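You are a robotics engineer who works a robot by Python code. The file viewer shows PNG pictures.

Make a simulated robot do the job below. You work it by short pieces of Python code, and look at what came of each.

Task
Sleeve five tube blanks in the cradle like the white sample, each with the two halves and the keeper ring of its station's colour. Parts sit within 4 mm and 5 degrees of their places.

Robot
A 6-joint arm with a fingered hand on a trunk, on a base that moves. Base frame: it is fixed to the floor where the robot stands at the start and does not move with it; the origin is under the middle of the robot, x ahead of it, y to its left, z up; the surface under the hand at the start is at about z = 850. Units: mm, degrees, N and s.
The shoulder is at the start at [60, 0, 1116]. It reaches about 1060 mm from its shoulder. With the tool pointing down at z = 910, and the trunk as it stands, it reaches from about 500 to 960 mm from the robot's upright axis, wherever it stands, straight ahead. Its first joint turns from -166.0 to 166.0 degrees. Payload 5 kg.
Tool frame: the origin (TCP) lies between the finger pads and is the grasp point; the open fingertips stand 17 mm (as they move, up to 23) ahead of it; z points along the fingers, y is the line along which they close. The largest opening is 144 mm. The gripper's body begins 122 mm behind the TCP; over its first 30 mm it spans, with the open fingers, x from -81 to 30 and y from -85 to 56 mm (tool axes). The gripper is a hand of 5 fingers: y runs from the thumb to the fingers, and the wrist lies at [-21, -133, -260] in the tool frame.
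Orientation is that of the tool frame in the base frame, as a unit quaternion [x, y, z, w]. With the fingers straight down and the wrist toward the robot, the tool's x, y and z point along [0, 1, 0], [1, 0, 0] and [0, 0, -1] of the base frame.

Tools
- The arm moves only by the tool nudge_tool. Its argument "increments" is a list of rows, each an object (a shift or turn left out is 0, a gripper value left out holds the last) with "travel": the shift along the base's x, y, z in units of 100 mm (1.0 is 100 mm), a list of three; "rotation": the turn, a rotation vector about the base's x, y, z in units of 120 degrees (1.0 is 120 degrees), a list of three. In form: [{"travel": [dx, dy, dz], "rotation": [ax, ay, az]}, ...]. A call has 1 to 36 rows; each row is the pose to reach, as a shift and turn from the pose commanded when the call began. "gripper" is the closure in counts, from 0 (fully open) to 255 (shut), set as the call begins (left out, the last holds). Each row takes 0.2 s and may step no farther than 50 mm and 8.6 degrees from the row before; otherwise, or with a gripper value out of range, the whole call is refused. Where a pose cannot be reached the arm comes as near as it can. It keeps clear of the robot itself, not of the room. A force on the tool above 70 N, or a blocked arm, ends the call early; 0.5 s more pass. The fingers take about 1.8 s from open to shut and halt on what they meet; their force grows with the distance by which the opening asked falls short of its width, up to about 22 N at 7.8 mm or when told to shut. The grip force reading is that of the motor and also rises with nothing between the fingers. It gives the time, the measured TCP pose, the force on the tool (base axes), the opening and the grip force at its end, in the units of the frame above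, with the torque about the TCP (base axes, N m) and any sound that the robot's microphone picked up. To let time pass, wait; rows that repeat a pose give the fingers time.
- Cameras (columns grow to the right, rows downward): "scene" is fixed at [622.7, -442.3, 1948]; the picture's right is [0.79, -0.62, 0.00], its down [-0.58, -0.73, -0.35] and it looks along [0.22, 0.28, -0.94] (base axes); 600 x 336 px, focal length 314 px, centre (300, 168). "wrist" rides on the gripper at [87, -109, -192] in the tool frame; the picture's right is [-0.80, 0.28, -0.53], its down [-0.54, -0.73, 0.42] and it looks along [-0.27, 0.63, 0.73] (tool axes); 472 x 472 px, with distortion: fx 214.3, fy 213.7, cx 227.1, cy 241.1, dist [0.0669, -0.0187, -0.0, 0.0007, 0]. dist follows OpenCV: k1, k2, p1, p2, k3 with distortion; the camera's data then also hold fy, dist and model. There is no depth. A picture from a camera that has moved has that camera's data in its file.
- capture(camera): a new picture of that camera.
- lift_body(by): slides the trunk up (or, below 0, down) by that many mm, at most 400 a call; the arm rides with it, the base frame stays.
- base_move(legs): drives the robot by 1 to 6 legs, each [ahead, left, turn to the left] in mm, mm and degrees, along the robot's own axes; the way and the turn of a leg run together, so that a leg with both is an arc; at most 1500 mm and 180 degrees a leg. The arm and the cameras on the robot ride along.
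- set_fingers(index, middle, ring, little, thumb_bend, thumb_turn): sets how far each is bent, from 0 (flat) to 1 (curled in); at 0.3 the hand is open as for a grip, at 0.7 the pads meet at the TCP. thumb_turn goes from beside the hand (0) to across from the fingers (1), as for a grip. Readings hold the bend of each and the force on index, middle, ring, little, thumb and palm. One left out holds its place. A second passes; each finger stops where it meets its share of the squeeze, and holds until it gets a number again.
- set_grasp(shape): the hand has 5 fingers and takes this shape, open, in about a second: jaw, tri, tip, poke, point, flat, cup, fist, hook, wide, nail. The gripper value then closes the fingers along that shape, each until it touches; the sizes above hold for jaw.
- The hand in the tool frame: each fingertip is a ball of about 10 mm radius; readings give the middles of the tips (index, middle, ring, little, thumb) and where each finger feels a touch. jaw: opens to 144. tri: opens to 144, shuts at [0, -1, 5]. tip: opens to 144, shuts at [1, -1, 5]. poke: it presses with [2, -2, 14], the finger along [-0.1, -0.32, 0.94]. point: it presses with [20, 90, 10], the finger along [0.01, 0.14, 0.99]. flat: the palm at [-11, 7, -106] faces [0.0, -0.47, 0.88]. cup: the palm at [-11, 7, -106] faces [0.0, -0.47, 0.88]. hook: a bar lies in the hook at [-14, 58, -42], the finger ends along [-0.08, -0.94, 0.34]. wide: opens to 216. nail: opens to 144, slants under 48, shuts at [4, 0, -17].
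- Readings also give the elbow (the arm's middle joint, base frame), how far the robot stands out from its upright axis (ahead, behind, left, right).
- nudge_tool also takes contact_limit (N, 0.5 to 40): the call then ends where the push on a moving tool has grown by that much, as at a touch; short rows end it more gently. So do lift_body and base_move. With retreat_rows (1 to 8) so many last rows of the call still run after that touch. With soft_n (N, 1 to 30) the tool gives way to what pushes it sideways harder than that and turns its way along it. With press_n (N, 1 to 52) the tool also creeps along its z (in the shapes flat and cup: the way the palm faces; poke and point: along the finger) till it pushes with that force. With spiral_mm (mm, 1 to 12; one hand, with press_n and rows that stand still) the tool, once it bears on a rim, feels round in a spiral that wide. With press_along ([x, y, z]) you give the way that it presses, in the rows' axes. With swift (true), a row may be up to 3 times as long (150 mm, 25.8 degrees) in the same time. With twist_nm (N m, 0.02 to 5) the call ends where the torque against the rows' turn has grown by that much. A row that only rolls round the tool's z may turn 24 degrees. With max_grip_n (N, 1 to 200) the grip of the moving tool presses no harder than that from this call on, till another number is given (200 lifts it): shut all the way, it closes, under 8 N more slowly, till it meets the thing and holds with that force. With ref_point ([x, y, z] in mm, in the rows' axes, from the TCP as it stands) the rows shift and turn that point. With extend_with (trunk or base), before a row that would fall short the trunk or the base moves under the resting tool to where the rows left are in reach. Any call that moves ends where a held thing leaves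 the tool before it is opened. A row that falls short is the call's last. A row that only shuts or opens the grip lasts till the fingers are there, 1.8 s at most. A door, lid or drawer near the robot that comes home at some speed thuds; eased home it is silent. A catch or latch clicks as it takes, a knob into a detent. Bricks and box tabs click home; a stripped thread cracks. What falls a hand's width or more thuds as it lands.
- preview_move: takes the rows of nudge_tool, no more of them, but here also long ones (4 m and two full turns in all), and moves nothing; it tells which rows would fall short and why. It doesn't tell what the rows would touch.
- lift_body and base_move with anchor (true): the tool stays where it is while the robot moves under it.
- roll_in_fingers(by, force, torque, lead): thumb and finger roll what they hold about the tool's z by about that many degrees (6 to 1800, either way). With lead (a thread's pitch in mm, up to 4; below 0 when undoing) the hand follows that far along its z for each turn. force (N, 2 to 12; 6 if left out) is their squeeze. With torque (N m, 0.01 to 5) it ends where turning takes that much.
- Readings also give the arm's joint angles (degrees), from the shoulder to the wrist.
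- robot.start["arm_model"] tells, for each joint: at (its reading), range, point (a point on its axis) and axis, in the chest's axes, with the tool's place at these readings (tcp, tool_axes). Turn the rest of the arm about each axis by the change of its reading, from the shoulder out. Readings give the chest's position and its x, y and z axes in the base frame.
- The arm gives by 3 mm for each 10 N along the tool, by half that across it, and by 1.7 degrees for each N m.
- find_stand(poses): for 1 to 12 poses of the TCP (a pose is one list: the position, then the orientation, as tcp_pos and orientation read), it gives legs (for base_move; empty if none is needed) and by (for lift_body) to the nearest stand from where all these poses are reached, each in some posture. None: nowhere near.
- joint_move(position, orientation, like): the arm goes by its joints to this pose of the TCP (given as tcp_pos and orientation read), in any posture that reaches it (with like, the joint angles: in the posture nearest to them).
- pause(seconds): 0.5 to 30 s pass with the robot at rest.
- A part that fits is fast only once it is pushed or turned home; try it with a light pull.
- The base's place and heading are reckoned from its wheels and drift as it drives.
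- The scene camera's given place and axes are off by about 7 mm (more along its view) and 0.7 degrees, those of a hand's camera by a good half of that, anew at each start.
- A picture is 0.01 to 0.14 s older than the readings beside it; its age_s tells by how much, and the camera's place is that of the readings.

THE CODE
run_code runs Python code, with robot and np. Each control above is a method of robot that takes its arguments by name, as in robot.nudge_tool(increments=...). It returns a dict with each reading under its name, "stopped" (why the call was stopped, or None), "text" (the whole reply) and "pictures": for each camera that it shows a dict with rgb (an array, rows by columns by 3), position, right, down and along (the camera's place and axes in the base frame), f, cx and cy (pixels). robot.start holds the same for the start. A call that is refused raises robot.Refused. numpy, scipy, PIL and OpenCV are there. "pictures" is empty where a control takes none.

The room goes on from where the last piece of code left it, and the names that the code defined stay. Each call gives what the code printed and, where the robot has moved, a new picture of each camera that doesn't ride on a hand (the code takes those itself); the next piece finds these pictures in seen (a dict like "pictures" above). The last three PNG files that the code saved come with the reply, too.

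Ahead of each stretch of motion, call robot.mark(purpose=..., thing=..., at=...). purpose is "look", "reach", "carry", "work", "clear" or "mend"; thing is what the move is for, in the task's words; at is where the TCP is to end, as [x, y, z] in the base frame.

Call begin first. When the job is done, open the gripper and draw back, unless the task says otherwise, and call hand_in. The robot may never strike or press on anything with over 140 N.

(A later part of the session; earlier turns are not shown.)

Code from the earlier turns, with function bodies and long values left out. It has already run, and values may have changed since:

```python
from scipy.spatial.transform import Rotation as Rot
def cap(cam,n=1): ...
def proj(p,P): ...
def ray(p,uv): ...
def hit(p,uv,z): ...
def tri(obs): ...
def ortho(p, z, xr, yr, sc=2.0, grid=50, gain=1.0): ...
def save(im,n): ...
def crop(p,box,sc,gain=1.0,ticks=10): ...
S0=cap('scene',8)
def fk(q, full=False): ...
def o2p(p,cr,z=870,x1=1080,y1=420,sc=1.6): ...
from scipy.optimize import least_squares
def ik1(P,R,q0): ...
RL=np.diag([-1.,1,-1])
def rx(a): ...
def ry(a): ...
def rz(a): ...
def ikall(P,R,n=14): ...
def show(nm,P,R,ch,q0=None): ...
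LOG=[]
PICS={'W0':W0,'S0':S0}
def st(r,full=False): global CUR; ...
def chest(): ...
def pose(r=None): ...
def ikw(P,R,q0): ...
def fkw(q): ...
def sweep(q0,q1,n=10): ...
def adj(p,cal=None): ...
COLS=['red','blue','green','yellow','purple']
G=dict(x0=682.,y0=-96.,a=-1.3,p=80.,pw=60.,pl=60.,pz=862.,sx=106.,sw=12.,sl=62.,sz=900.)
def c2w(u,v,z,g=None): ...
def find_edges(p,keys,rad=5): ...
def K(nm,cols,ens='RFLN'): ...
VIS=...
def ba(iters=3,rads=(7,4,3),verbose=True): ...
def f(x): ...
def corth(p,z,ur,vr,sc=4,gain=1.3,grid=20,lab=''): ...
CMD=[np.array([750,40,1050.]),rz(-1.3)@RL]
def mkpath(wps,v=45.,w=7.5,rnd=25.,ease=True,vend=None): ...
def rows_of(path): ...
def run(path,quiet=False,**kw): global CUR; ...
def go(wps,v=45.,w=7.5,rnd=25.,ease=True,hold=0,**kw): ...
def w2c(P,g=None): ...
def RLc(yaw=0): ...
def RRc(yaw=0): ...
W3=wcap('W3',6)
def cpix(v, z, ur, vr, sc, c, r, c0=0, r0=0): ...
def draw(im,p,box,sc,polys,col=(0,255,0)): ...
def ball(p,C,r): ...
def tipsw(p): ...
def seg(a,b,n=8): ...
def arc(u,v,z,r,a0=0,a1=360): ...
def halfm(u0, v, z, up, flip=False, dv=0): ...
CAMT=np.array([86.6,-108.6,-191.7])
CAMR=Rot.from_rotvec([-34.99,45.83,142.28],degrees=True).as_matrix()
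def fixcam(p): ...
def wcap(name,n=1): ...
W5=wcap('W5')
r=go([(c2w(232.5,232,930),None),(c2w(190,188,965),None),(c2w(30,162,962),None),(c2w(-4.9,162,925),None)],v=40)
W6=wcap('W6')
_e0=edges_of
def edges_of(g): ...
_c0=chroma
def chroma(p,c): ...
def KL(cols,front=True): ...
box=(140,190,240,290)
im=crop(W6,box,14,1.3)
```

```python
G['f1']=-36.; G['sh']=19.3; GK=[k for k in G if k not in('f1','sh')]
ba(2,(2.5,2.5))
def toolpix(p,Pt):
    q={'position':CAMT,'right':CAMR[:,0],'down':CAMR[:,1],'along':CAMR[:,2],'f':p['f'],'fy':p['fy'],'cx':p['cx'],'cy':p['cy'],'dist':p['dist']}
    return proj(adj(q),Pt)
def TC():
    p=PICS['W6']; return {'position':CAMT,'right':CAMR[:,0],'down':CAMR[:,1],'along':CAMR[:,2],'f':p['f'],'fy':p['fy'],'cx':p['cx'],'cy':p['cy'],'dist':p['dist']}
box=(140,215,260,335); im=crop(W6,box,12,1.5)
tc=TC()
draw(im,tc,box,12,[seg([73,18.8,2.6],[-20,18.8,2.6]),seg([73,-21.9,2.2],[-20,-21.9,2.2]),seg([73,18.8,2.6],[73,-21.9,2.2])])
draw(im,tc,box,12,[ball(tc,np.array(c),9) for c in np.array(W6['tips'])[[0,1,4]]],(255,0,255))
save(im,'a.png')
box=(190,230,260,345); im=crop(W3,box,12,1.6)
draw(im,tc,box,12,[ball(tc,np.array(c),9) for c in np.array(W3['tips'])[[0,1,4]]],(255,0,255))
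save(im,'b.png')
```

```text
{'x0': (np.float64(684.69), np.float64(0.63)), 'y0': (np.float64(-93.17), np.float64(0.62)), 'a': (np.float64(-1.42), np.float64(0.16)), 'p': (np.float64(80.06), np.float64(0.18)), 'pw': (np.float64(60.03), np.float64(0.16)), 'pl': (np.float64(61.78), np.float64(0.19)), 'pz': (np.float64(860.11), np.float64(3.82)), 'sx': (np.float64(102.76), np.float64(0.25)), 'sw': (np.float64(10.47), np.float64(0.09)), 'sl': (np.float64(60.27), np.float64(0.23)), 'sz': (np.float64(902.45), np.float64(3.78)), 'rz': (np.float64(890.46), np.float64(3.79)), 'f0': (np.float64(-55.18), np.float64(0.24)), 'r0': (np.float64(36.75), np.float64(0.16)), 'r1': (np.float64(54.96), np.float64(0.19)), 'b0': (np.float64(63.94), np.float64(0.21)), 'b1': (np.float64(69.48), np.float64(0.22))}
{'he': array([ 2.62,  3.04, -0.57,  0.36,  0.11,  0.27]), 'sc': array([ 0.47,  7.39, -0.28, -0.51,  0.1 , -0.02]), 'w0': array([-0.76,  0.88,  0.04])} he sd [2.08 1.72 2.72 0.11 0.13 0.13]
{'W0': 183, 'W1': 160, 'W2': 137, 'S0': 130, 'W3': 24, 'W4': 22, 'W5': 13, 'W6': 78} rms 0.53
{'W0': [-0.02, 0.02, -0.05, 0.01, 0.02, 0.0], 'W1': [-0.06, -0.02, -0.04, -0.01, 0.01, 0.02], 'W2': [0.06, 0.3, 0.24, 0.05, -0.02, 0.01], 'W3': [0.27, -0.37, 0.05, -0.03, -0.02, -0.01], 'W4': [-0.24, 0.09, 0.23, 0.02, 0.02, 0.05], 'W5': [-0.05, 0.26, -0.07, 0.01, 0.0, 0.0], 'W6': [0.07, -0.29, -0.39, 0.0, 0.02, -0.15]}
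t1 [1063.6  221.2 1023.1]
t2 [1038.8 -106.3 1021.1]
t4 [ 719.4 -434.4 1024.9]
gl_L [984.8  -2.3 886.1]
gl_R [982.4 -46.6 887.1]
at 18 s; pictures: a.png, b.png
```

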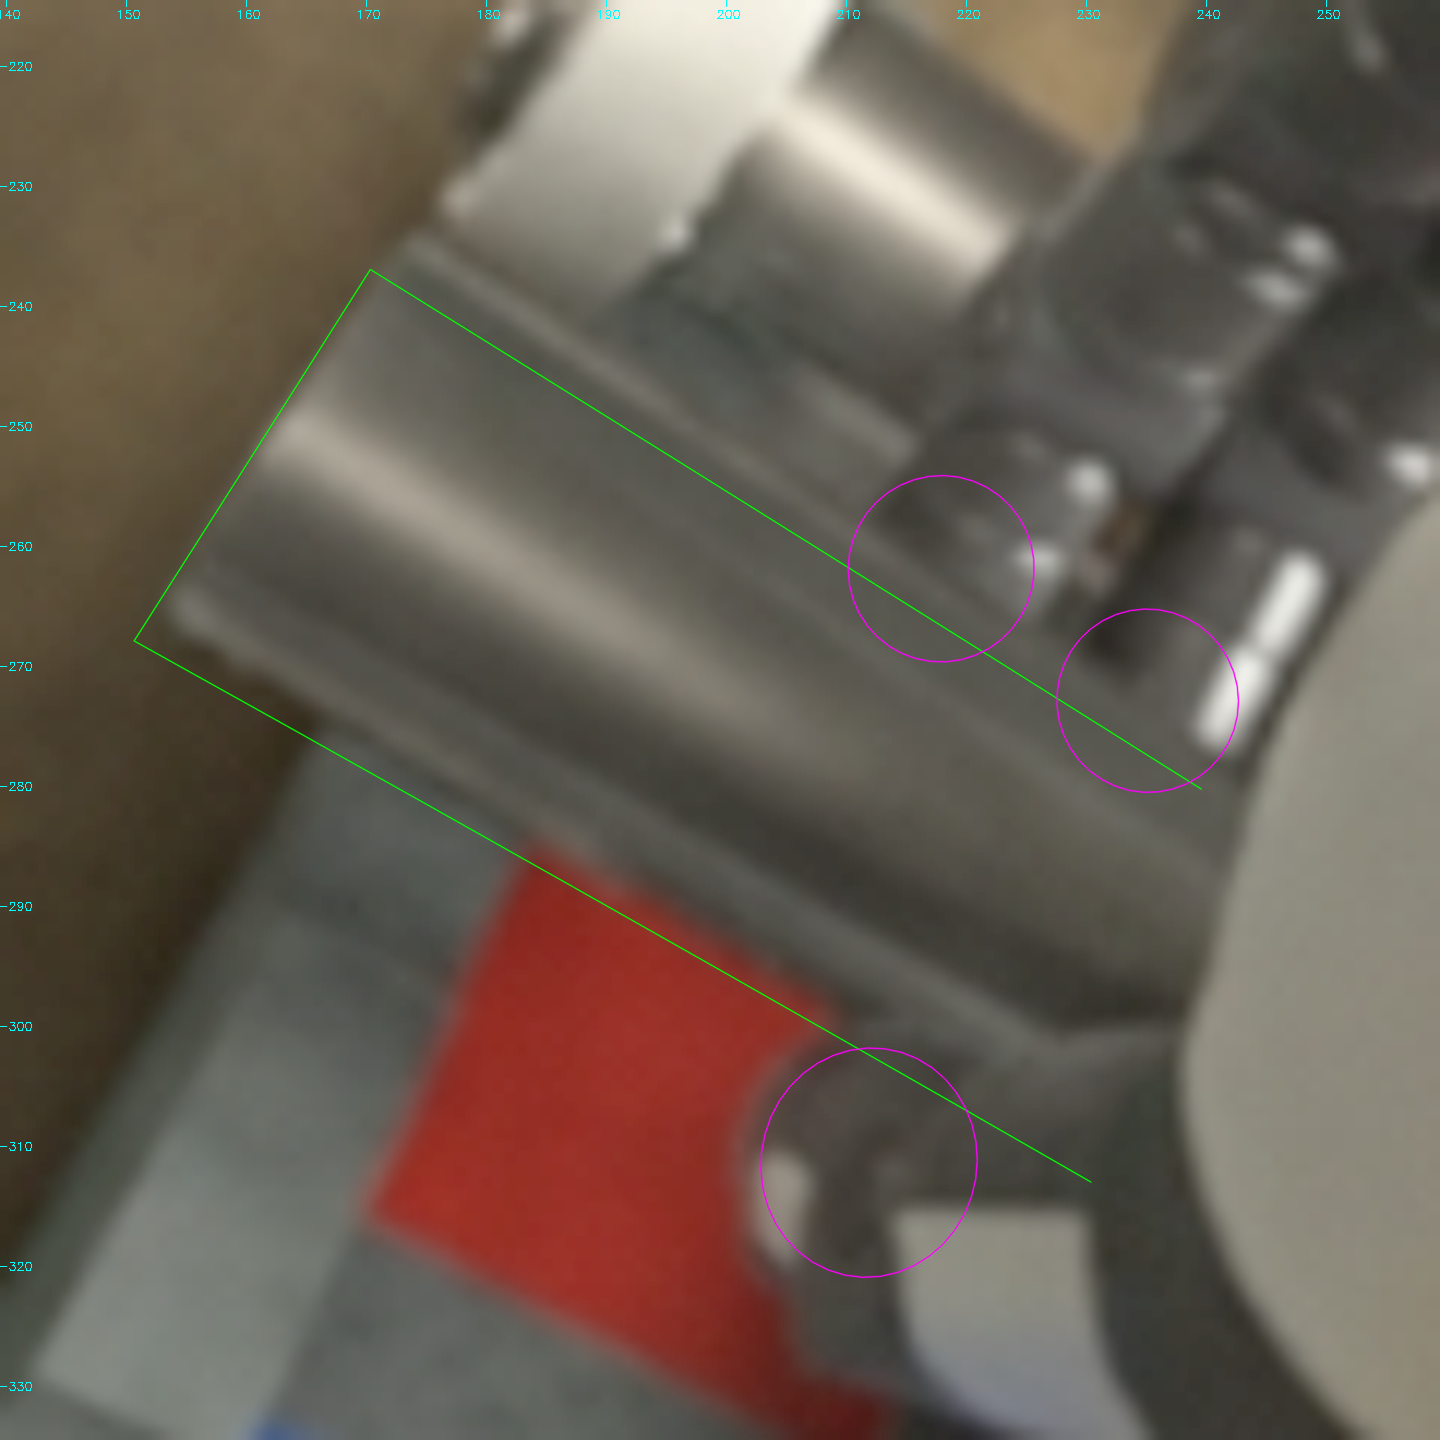

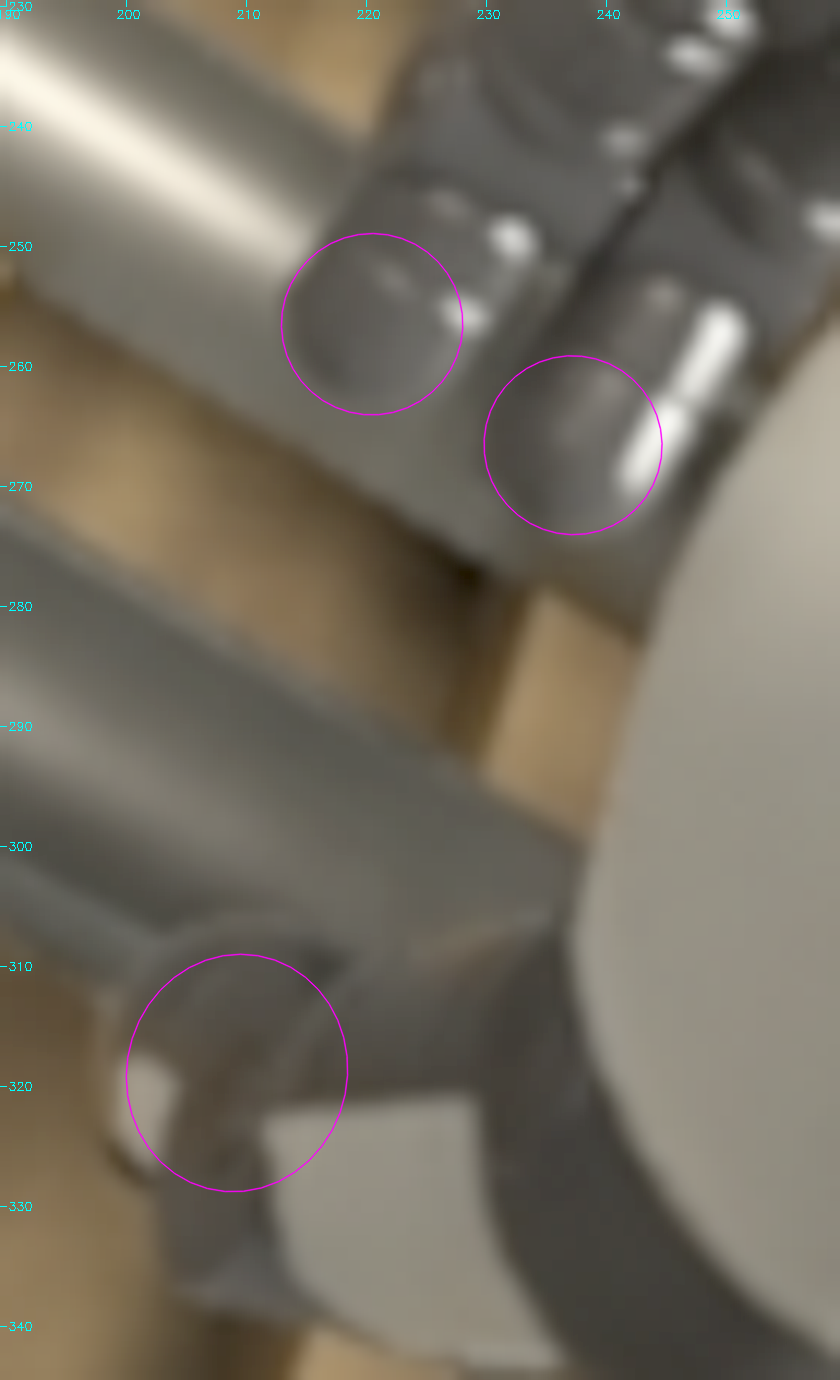

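```python
def truetcp(p):
    pa=adj(p); t=adj(TC()); A=np.stack([pa['right'],pa['down'],pa['along']],1); B=np.stack([t['right'],t['down'],t['along']],1); R=A@B.T
    return pa['position']-R@t['position'],R
for v in ['W3','W4','W5','W6']: print(v,w2c(truetcp(PICS[v])[0]).round(1), w2c(PICS[v]['cmd'][0]).round(1) if 'cmd' in PICS[v] else '')
d=w2c(truetcp(W6)[0])-w2c(CMD[0]); u0=w2c(CMD[0])[0]
r=go([(c2w(u0,161-d[1],915),None),(c2w(u0,161-d[1],896),None)],v=8,contact_limit=3.5)
print(r.get('touch'))
```

```text
W3 [229.6 231.8 934.8] 
W4 [232.4 232.9 890.3] 
W5 [231.4 232.1 888.6] [231.2 233.  887.3]
W6 [ -7.7 163.2 925.8] [ -6.  161.9 925. ]
t 19.3 tcp [683.1, 67.3, 896.1] q [0.01, 1.0, -0.002, 0.0] F [0.7, 0.0, -2.1] T [-0.04, 0.02, -0.03] w 34.6 gf 11.8 stop None
   J [0.1, 12.2, 0.0, 129.2, -113.2, -59.4, 69.6] ff [5.8, 6.8, 0.0, 0.1, 11.5, 0.0] tips [[12.3, 26.4, 5.6], [-12.9, 26.1, 5.3], [-36.4, -6.1, -92.2], [-51.9, -7.4, -101.6], [-0.2, -29.3, 3.6]]
   err [0.4 0.6 0.1] [-0.23  0.    0.09] uvz [ -5.6 160.4 896.1] 
[[11.9, 18.4, 2.8], [-12.6, 19.3, 3.0], None, None, [-0.5, -21.0, 2.3]]
at 19 s; pictures: scene
```

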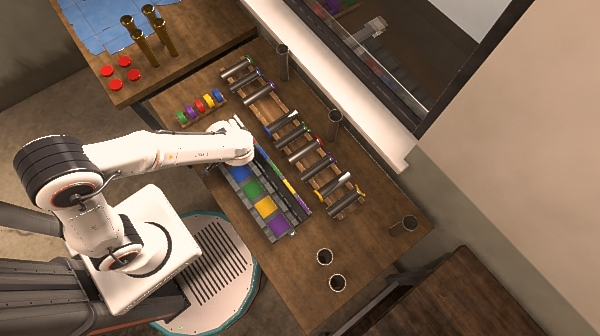

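```python
W7=wcap('W7')
c=w2c(CMD[0])
r=go([(c2w(c[0],c[1],887),None)],v=3,ease=False,contact_limit=3.0)
print(r.get('touch'))
W8=wcap('W8')
box=(110,150,300,400)
save(np.hstack([crop(W7,box,4.2,1.4),crop(W8,box,4.2,1.4)]),'a.png')
```

```text
t 20.3 tcp [680.9, 67.2, 894.7] q [0.011, 1.0, -0.001, 0.0] F [-0.5, 1.0, -0.1] T [0.12, 0.02, -0.06] w 35.2 gf 11.5 stop stopped in row 2: the force on the tool changed by as much as was asked; the commanded pose now lies on the row's line, as far along as the tool got
   J [0.2, 12.3, 0.0, 129.2, -113.0, -59.3, 69.3] ff [6.0, 8.7, 0.1, 0.0, 11.4, 0.0] tips [[12.1, 27.2, 5.2], [-12.9, 26.1, 5.3], [-36.4, -6.1, -92.2], [-51.9, -7.4, -101.6], [-1.1, -30.6, 3.6]]
   TEXT: time_s: 20.3 | stopped in row 2: the force on the tool changed by as much as was asked; the commanded pose now lies on the row's line, as far along as the tool got
   err [-1.8  0.5  7.7] [-0.11  0.   -0.03] uvz [ -7.8 160.2 894.7] 
[[11.7, 19.3, 2.7], [-13.1, 18.5, 3.0], None, None, [-1.2, -20.8, 2.0]]
at 20 s; pictures: scene, a.png
```

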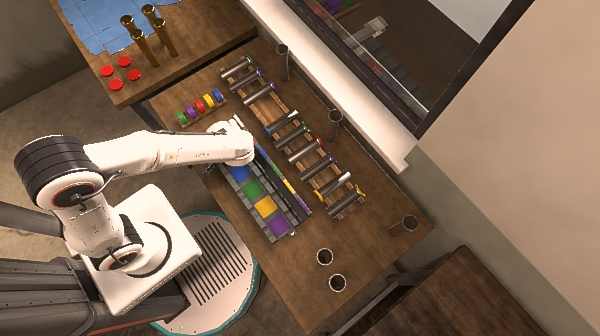

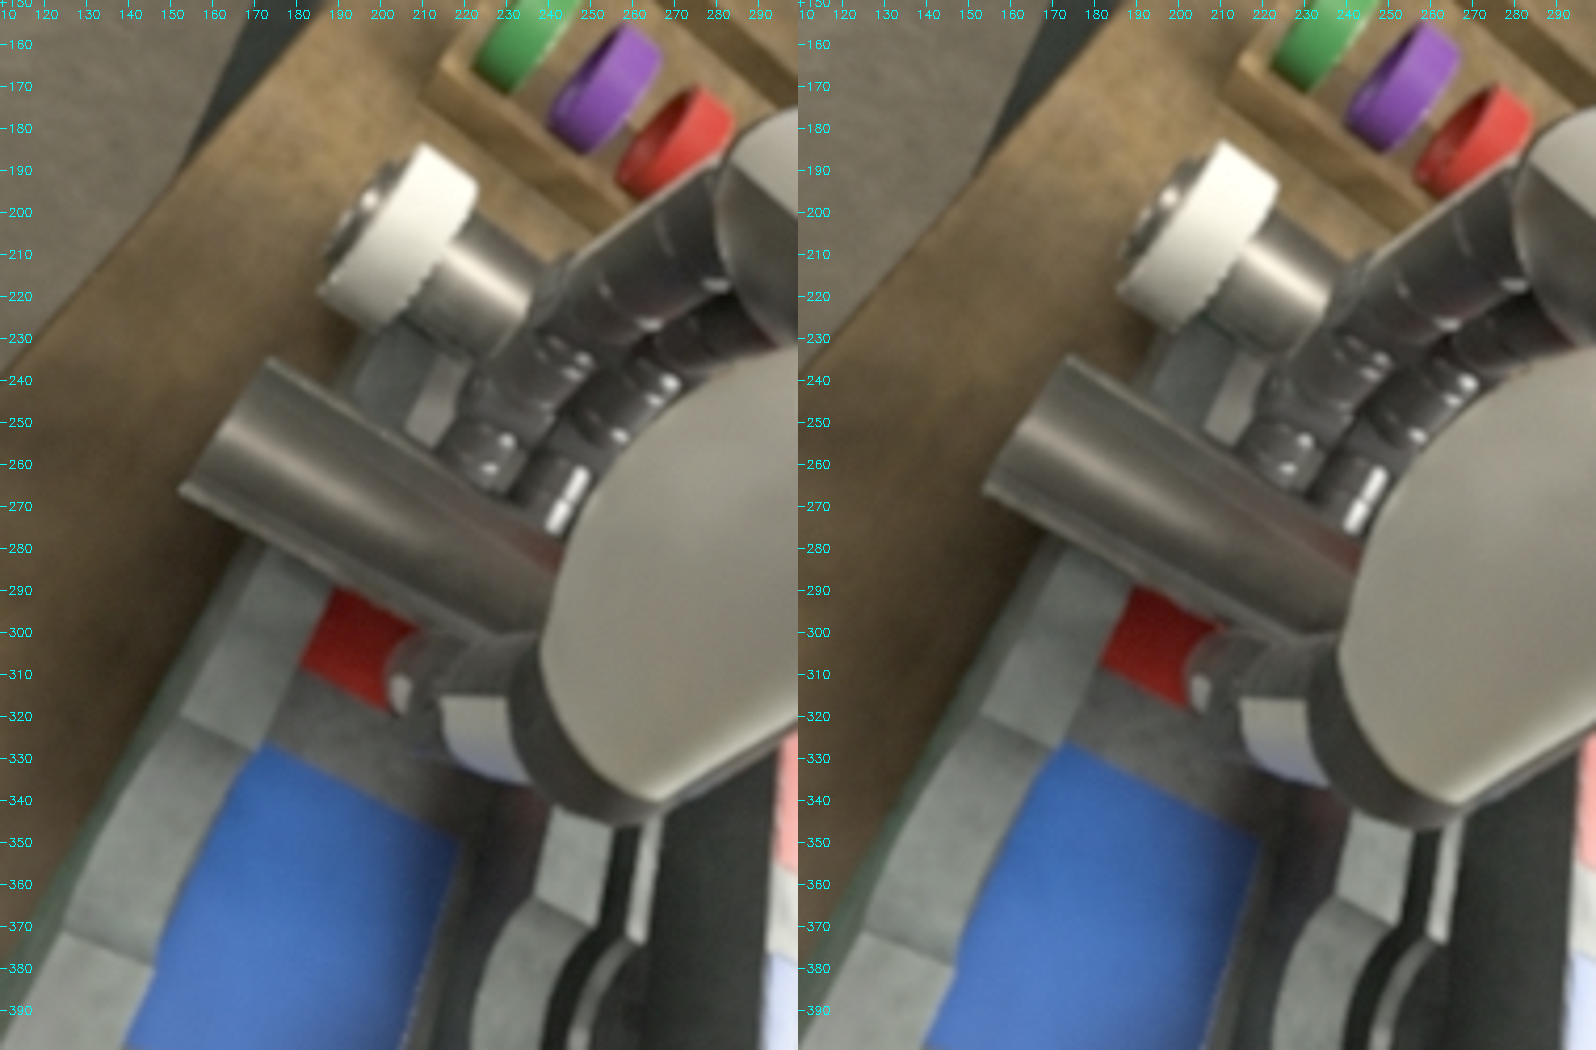

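```python
for v in ['W7','W8']: VIS[v]=K('p',['blue'],'RFL')+K('p',['red'],'R')+K('s',['blue'],'LFN')+KL(['blue'])
ba(2,(3,2.5))
HL,HR,FR,FT=143.,20.6,25.5,8.
ZA=G['rz']+7.8
def saddles(i):
    v=(2-i)*G['p']; a=np.degrees(np.arcsin(7.8/20.8))
    return [arc(u,v,ZA,20.8,180+a,360-a) for u in (G['f0'],-36.5,G['r0'],G['r1'])]
box=(120,170,260,380); ims=[]
for v in ['W8']:
    p=PICS[v]; im=crop(p,box,7.3,1.4)
    draw(im,p,box,7.3,halfm(-80,2*G['p'],ZA,False)); draw(im,p,box,7.3,saddles(0)+saddles(1),(255,255,0))
    draw(im,p,box,7.3,halfm(-80,3*G['p'],ZA,True)+[arc(u,3*G['p'],ZA,28.5) for u in(-76.5,-56.5)],(255,0,255)); ims.append(im)
    print(w2c(truetcp(p)[0]))
save(np.hstack(ims),'a.png')
box=(0,130,150,270); im=crop(W3,box,8,1.3)
draw(im,W3,box,8,halfm(-80,3*G['p'],ZA,True)+[arc(95.5,3*G['p'],ZA,22.5),arc(80,3*G['p'],ZA,22.5)])
save(im,'b.png')
```

```text
{'x0': (np.float64(684.57), np.float64(0.57)), 'y0': (np.float64(-93.14), np.float64(0.59)), 'a': (np.float64(-1.48), np.float64(0.13)), 'p': (np.float64(80.05), np.float64(0.14)), 'pw': (np.float64(60.04), np.float64(0.14)), 'pl': (np.float64(61.76), np.float64(0.17)), 'pz': (np.float64(860.26), np.float64(3.78)), 'sx': (np.float64(102.74), np.float64(0.21)), 'sw': (np.float64(10.52), np.float64(0.09)), 'sl': (np.float64(60.32), np.float64(0.21)), 'sz': (np.float64(902.46), np.float64(3.76)), 'rz': (np.float64(890.37), np.float64(3.77)), 'f0': (np.float64(-55.2), np.float64(0.2)), 'r0': (np.float64(36.76), np.float64(0.15)), 'r1': (np.float64(54.97), np.float64(0.17)), 'b0': (np.float64(63.94), np.float64(0.18)), 'b1': (np.float64(69.5), np.float64(0.19))}
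{'he': array([ 2.51,  3.33, -0.75,  0.35,  0.15,  0.34]), 'sc': array([ 0.21,  8.09, -0.15, -0.48,  0.11,  0.05]), 'w0': array([-0.73,  0.98,  0.06])} he sd [2.08 1.71 2.74 0.09 0.12 0.11]
{'W0': 183, 'W1': 160, 'W2': 137, 'S0': 130, 'W3': 24, 'W4': 22, 'W5': 13, 'W6': 78, 'W7': 48, 'W8': 49} rms 0.57
{'W0': [-0.02, 0.03, -0.09, 0.01, 0.03, 0.0], 'W1': [-0.06, -0.02, -0.01, -0.02, 0.01, 0.03], 'W2': [0.02, 0.42, 0.27, 0.06, -0.02, 0.02], 'W3': [0.27, -0.37, 0.06, -0.03, -0.02, -0.01], 'W4': [-0.23, 0.11, 0.25, 0.02, 0.02, 0.05], 'W5': [-0.05, 0.28, -0.06, 0.01, 0.0, 0.0], 'W6': [0.01, -0.09, -0.33, 0.02, 0.01, -0.11], 'W7': [-0.13, -0.07, -0.35, -0.0, 0.03, -0.02], 'W8': [0.24, -0.2, 0.24, -0.01, -0.02, -0.02]}
t1 [1063.7  220.7 1023.4]
t2 [1038.6 -106.7 1021.3]
t4 [ 718.8 -434.4 1024.9]
gl_L [984.7  -2.7 886.2]
gl_R [982.2 -46.9 887.2]
[ -6.7290056  159.73843327 895.31553223]
at 20 s; pictures: a.png, b.png
```

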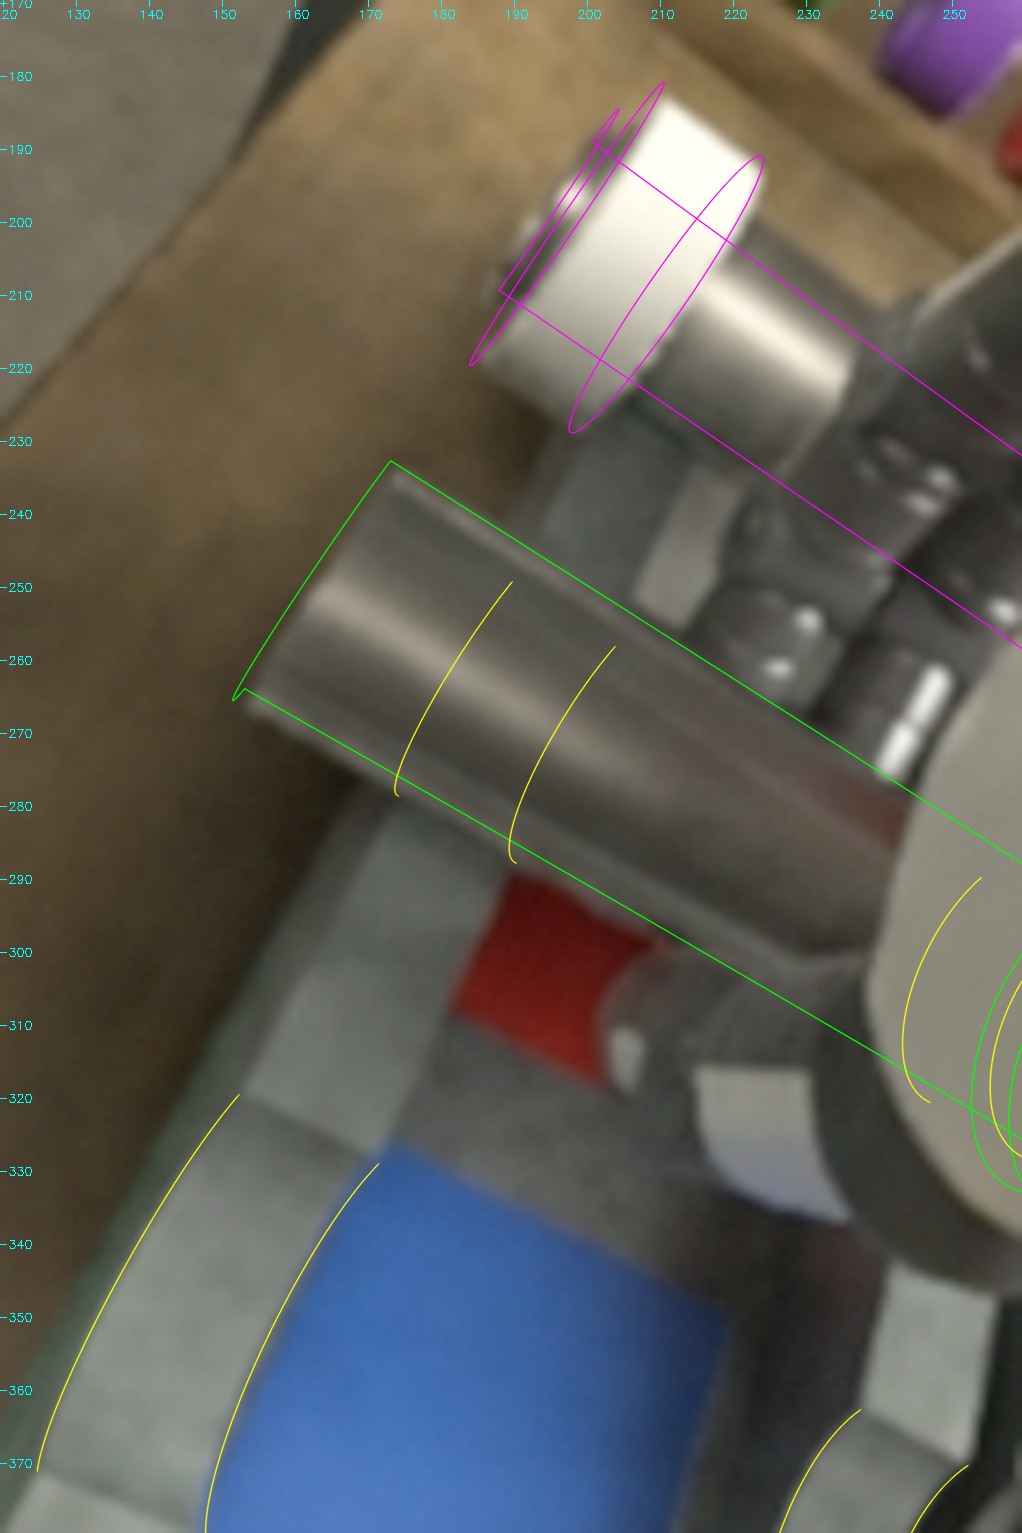

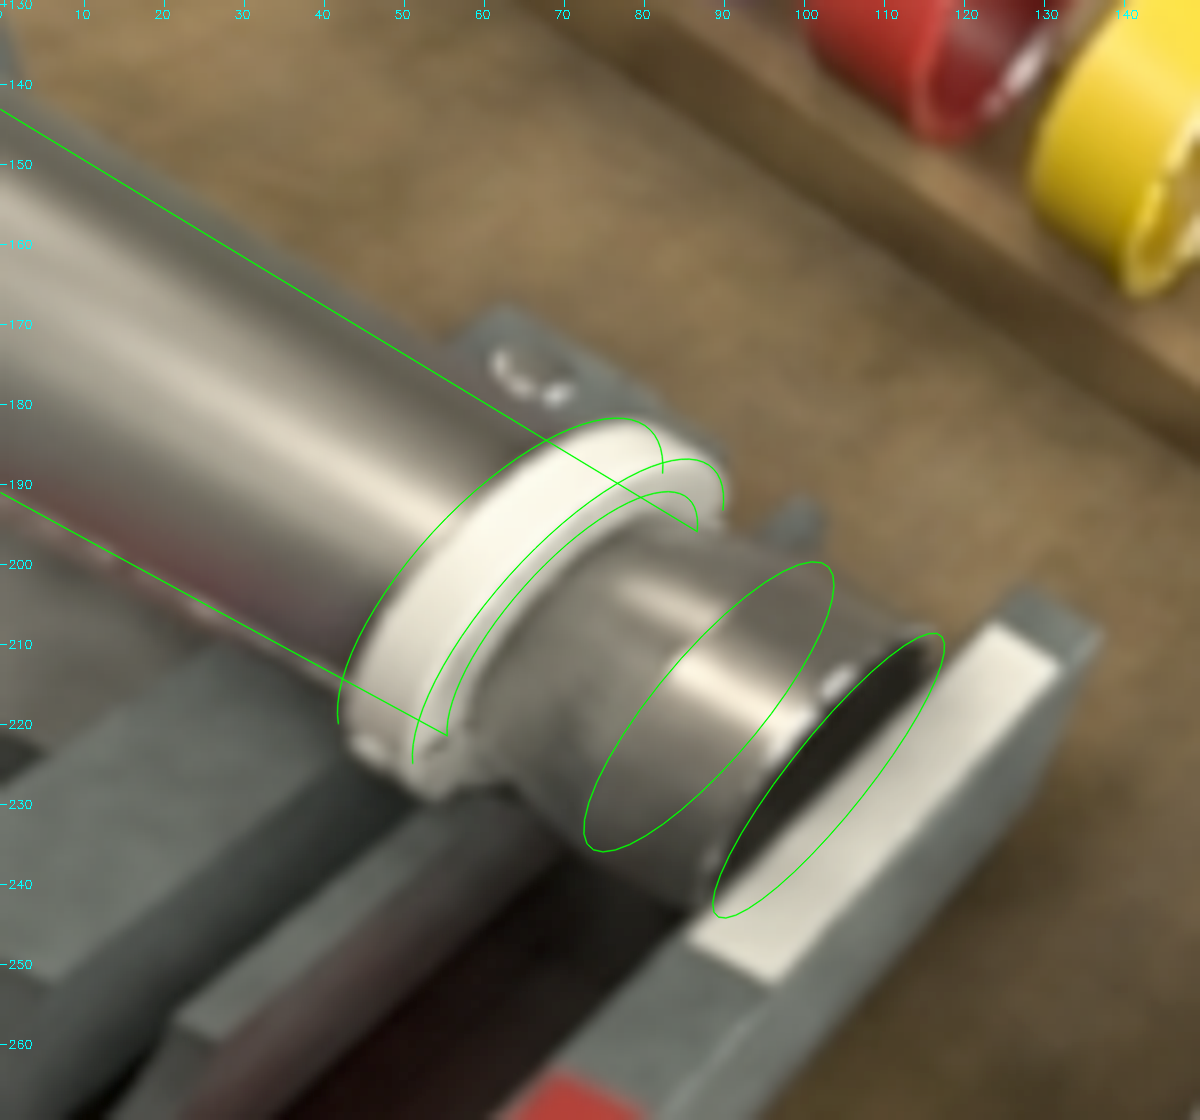

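```python
CMD[0]=c2w(c[0],c[1],895.0); CMD[1]=RLc(); CMD[1]=pose(LOG[-2])[1] if False else rz(-1.23)@RL
robot.mark(purpose='clear',thing='red lower half',at=c2w(-6,165,930).round().tolist())
r=st(robot.set_fingers(thumb_bend=0.53)); print(r.get('touch'))
def rollc(a): return rz(G['a'])@rx(a)@rz(-G['a'])
def about(piv,a,shift,P0,R0):
    M=rollc(a); return (piv+M@(P0-piv)+rz(G['a'])@np.array(shift,float),M@R0)
P0,R0=CMD[0].copy(),CMD[1].copy(); piv=P0+R0@np.array([0,26.3,5.5])
path=[about(piv,5,[0,1.5,0.3],P0,R0),about(piv,10,[0,3.5,1],P0,R0),about(piv,13,[0,5,3],P0,R0),about(piv,13,[0,6,10],P0,R0),about(piv,11,[0,6,24],P0,R0),about(piv,7,[0,4,42],P0,R0),about(piv,4,[0,2,52],P0,R0)]
r=run(path)
W9=wcap('W9')
VIS['W9']=K('p',['blue'],'RFL')+K('p',['red'],'R')+K('s',['blue'],'LFN')+KL(['blue']); ba(2,(3,2.5),verbose=False)
box=(120,180,280,380); p=W9; im=crop(p,box,7.3,1.4); save(im.copy(),'b.png')
draw(im,p,box,7.3,halfm(-80,2*G['p'],ZA,False)); save(im,'a.png')
```

```text
t 21.3 tcp [681.0, 67.3, 894.9] q [0.011, 1.0, 0.0, 0.0] F [0.9, 1.8, 0.2] T [0.08, -0.03, 0.0] w 55.3 gf 3.1 stop None
   J [0.2, 12.3, 0.0, 129.2, -113.0, -59.3, 69.3] ff [1.0, 5.6, 0.0, 0.1, 0.1, 0.1] tips [[12.1, 28.7, 6.0], [-13.6, 27.0, 6.6], [-36.4, -6.1, -92.2], [-51.9, -7.4, -101.6], [-3.0, -41.3, 3.6]]
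[[12.7, 18.2, 3.1], [-13.4, 18.7, 3.7], None, None, None]
t 23.2 tcp [683.3, 69.3, 947.5] q [0.012, 0.999, 0.036, -0.001] F [-0.6, -0.3, -0.2] T [0.01, 0.05, -0.02] w 54.2 gf 0.0 stop None
   J [2.5, 7.4, 0.0, 128.0, -110.6, -68.1, 74.6] ff [0.1, 0.0, 0.1, 0.0, 0.0, 0.0] tips [[11.5, 26.8, 5.1], [-13.5, 26.3, 5.9], [-36.4, -6.1, -92.2], [-51.9, -7.4, -101.6], [-3.0, -41.3, 3.6]]
   err [0.5 0.9 2.3] [ 0.13  0.18 -0.14] uvz [ -5.5 162.4 947.5] 
code10:45: RuntimeWarning: invalid value encountered in scalar divide
  w=np.clip(gr-gr[j]*.4,0,None)*(np.abs(d-d[j])<2.5); dd=(w*d).sum()/w.sum()
Traceback (most recent call last):
  File "code26", line 12, in <module>
    VIS['W9']=K('p',['blue'],'RFL')+K('p',['red'],'R')+K('s',['blue'],'LFN')+KL(['blue']); ba(2,(3,2.5),verbose=False)
                                                                                           ~~^^^^^^^^^^^^^^^^^^^^^^^^^
  File "code10", line 78, in ba
    s=least_squares(f,x0,loss='soft_l1',x_scale='jac')
ValueError: Residuals are not finite in the initial point.
at 23 s; pictures: scene
```

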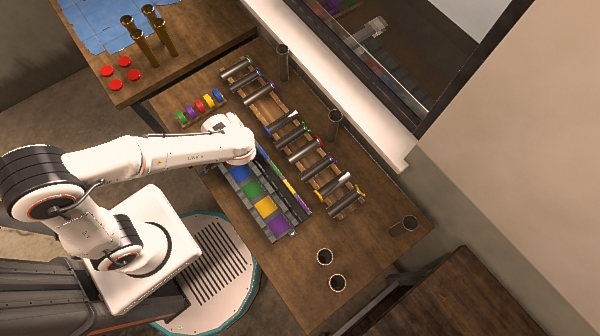

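```python
_fe=find_edges
def find_edges(p,keys,rad=5):
    with np.errstate(all='ignore'):
        return [o for o in _fe(p,keys,rad) if np.isfinite(o[2]).all()]
def locate(p,keys,rads=(3,2.5)):
    # per-picture pose correction against the fixed cradle model
    p['dp']=np.zeros(6); E=edges_of(G)
    for rad in rads:
        ob=find_edges(p,keys,rad)
        if len(ob)<4: return
        P=np.array([E[k][0]+s*(E[k][1]-E[k][0]) for k,s,_,_ in ob]); U=np.array([o[2] for o in ob]); N=np.array([o[3] for o in ob])
        def f(x):
            q=dict(p); q['dp']=x
            return np.r_[((proj(adj(q),P)-U)*N).sum(1)/.5,x/[.6,.6,.6,.07,.07,.07]]
        s=least_squares(f,p['dp'],loss='cauchy'); p['dp']=s.x
    print('locate n',len(ob),'dp',s.x.round(2),'rms',np.sqrt(np.mean(s.fun**2)).round(2),'tcp',w2c(truetcp(p)[0]).round(1))
locate(W9,VIS.pop('W9'))
box=(120,200,280,400); p=W9; im=crop(p,box,7.3,1.4); save(im.copy(),'b.png')
draw(im,p,box,7.3,halfm(-80,2*G['p'],ZA,False)); save(im,'a.png')
```

```text
locate n 53 dp [-0.03 -0.02 -0.27  0.    0.01 -0.  ] rms 0.25 tcp [ -6.1 161.7 946.5]
at 23 s; pictures: b.png, a.png
```

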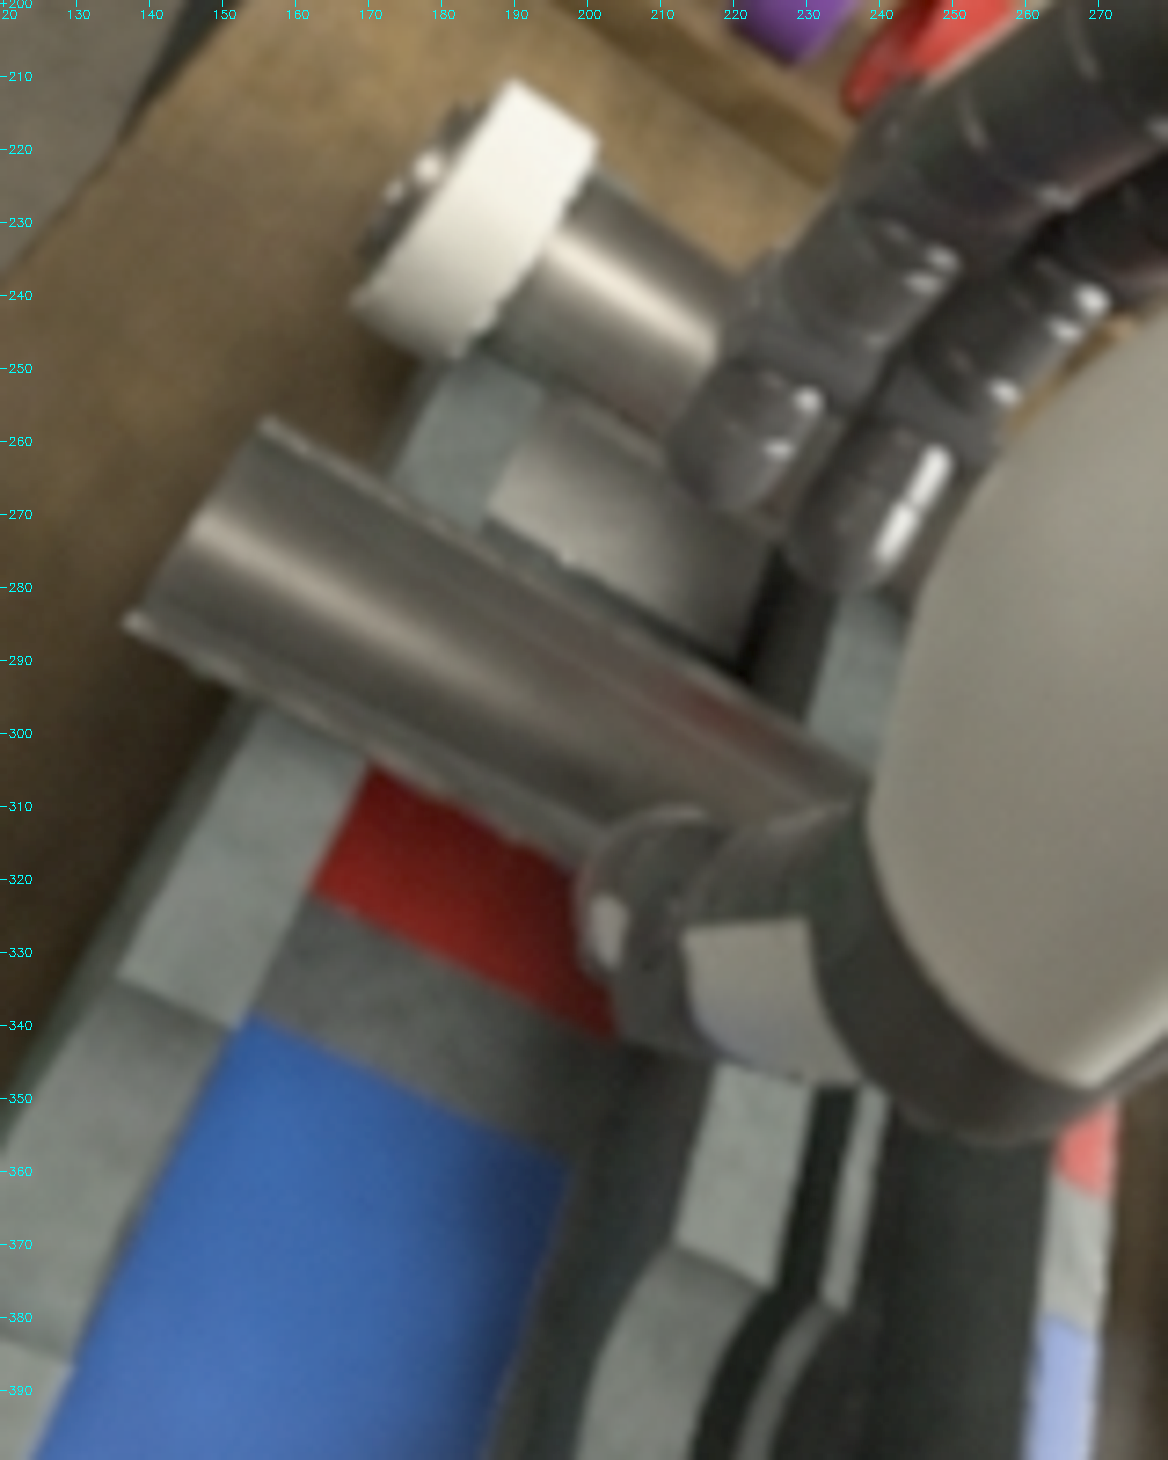

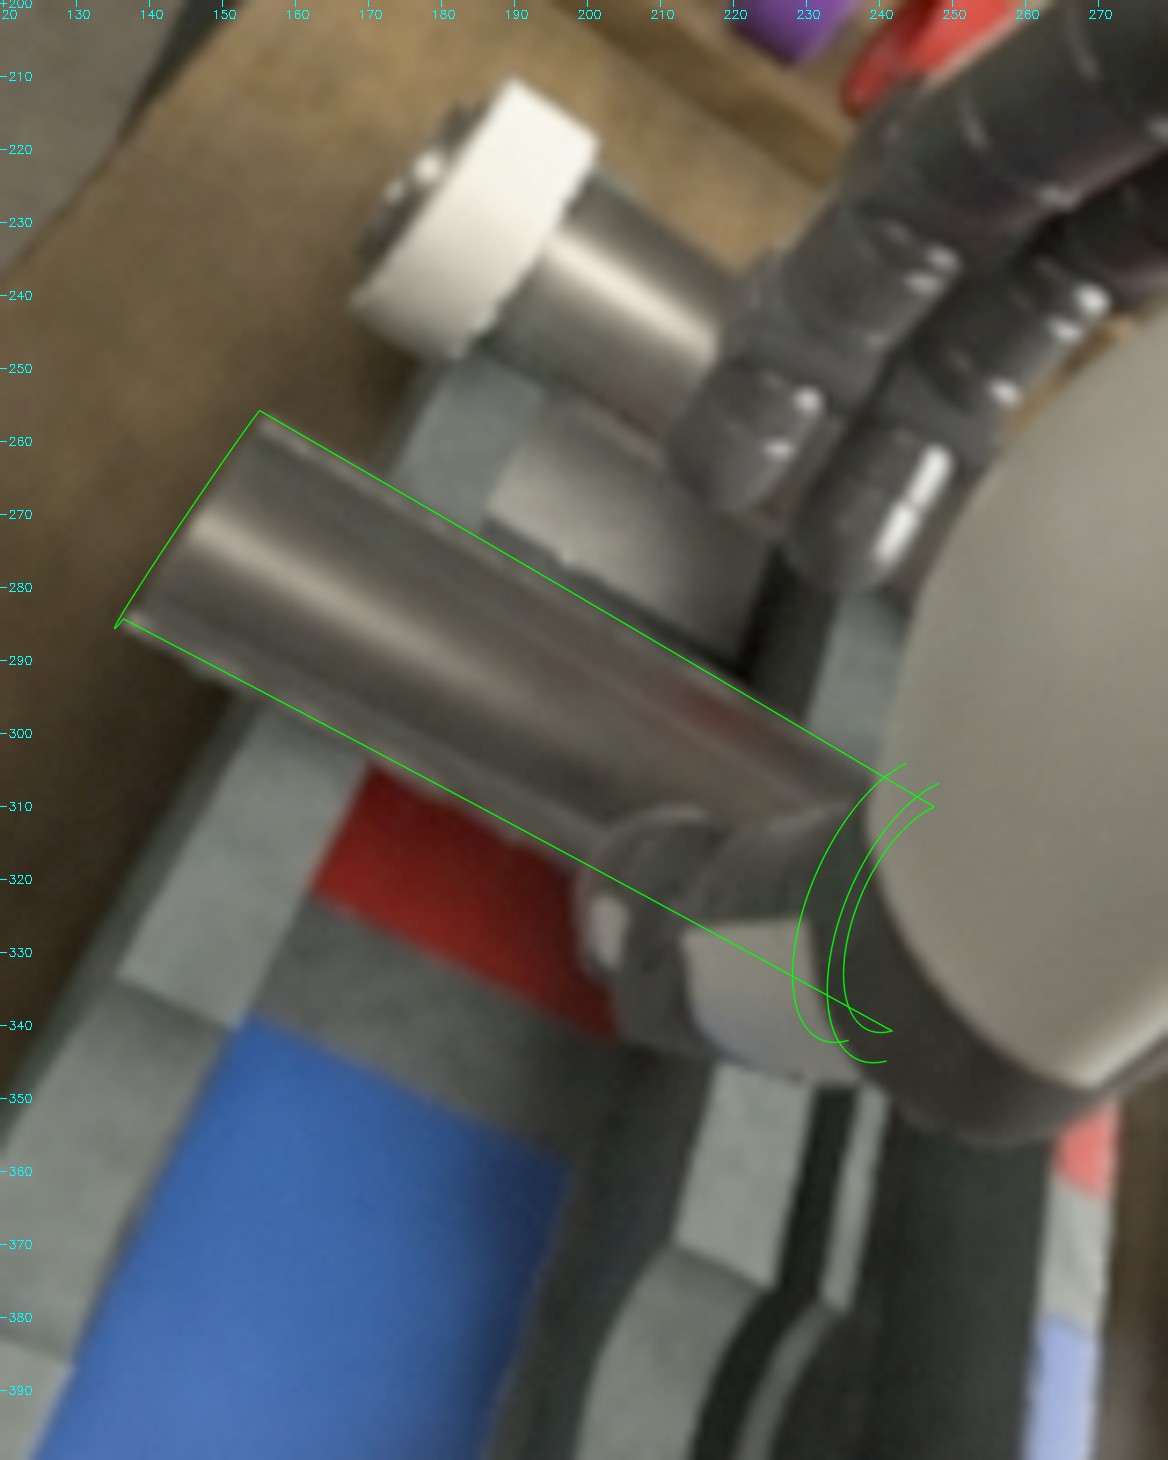

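```python
ims=[]
for v,vr in [('W1',(-120,270)),('W3',(50,440))]:
    ims.append(corth(PICS[v],886.5,(145,315),vr,4,lab=v,grid=10))
save(np.vstack(ims),'a.png')
save(corth(S0,886.5,(145,315),(-280,110),4,lab='S0',grid=10),'b.png')
print(w2c(truetcp(W5)[0]),w2c(truetcp(W8)[0]))
```

```text
[231.20644564 232.42139459 888.58108038] [ -6.76748207 159.76838851 895.42168974]
at 23 s; pictures: a.png, b.png
```

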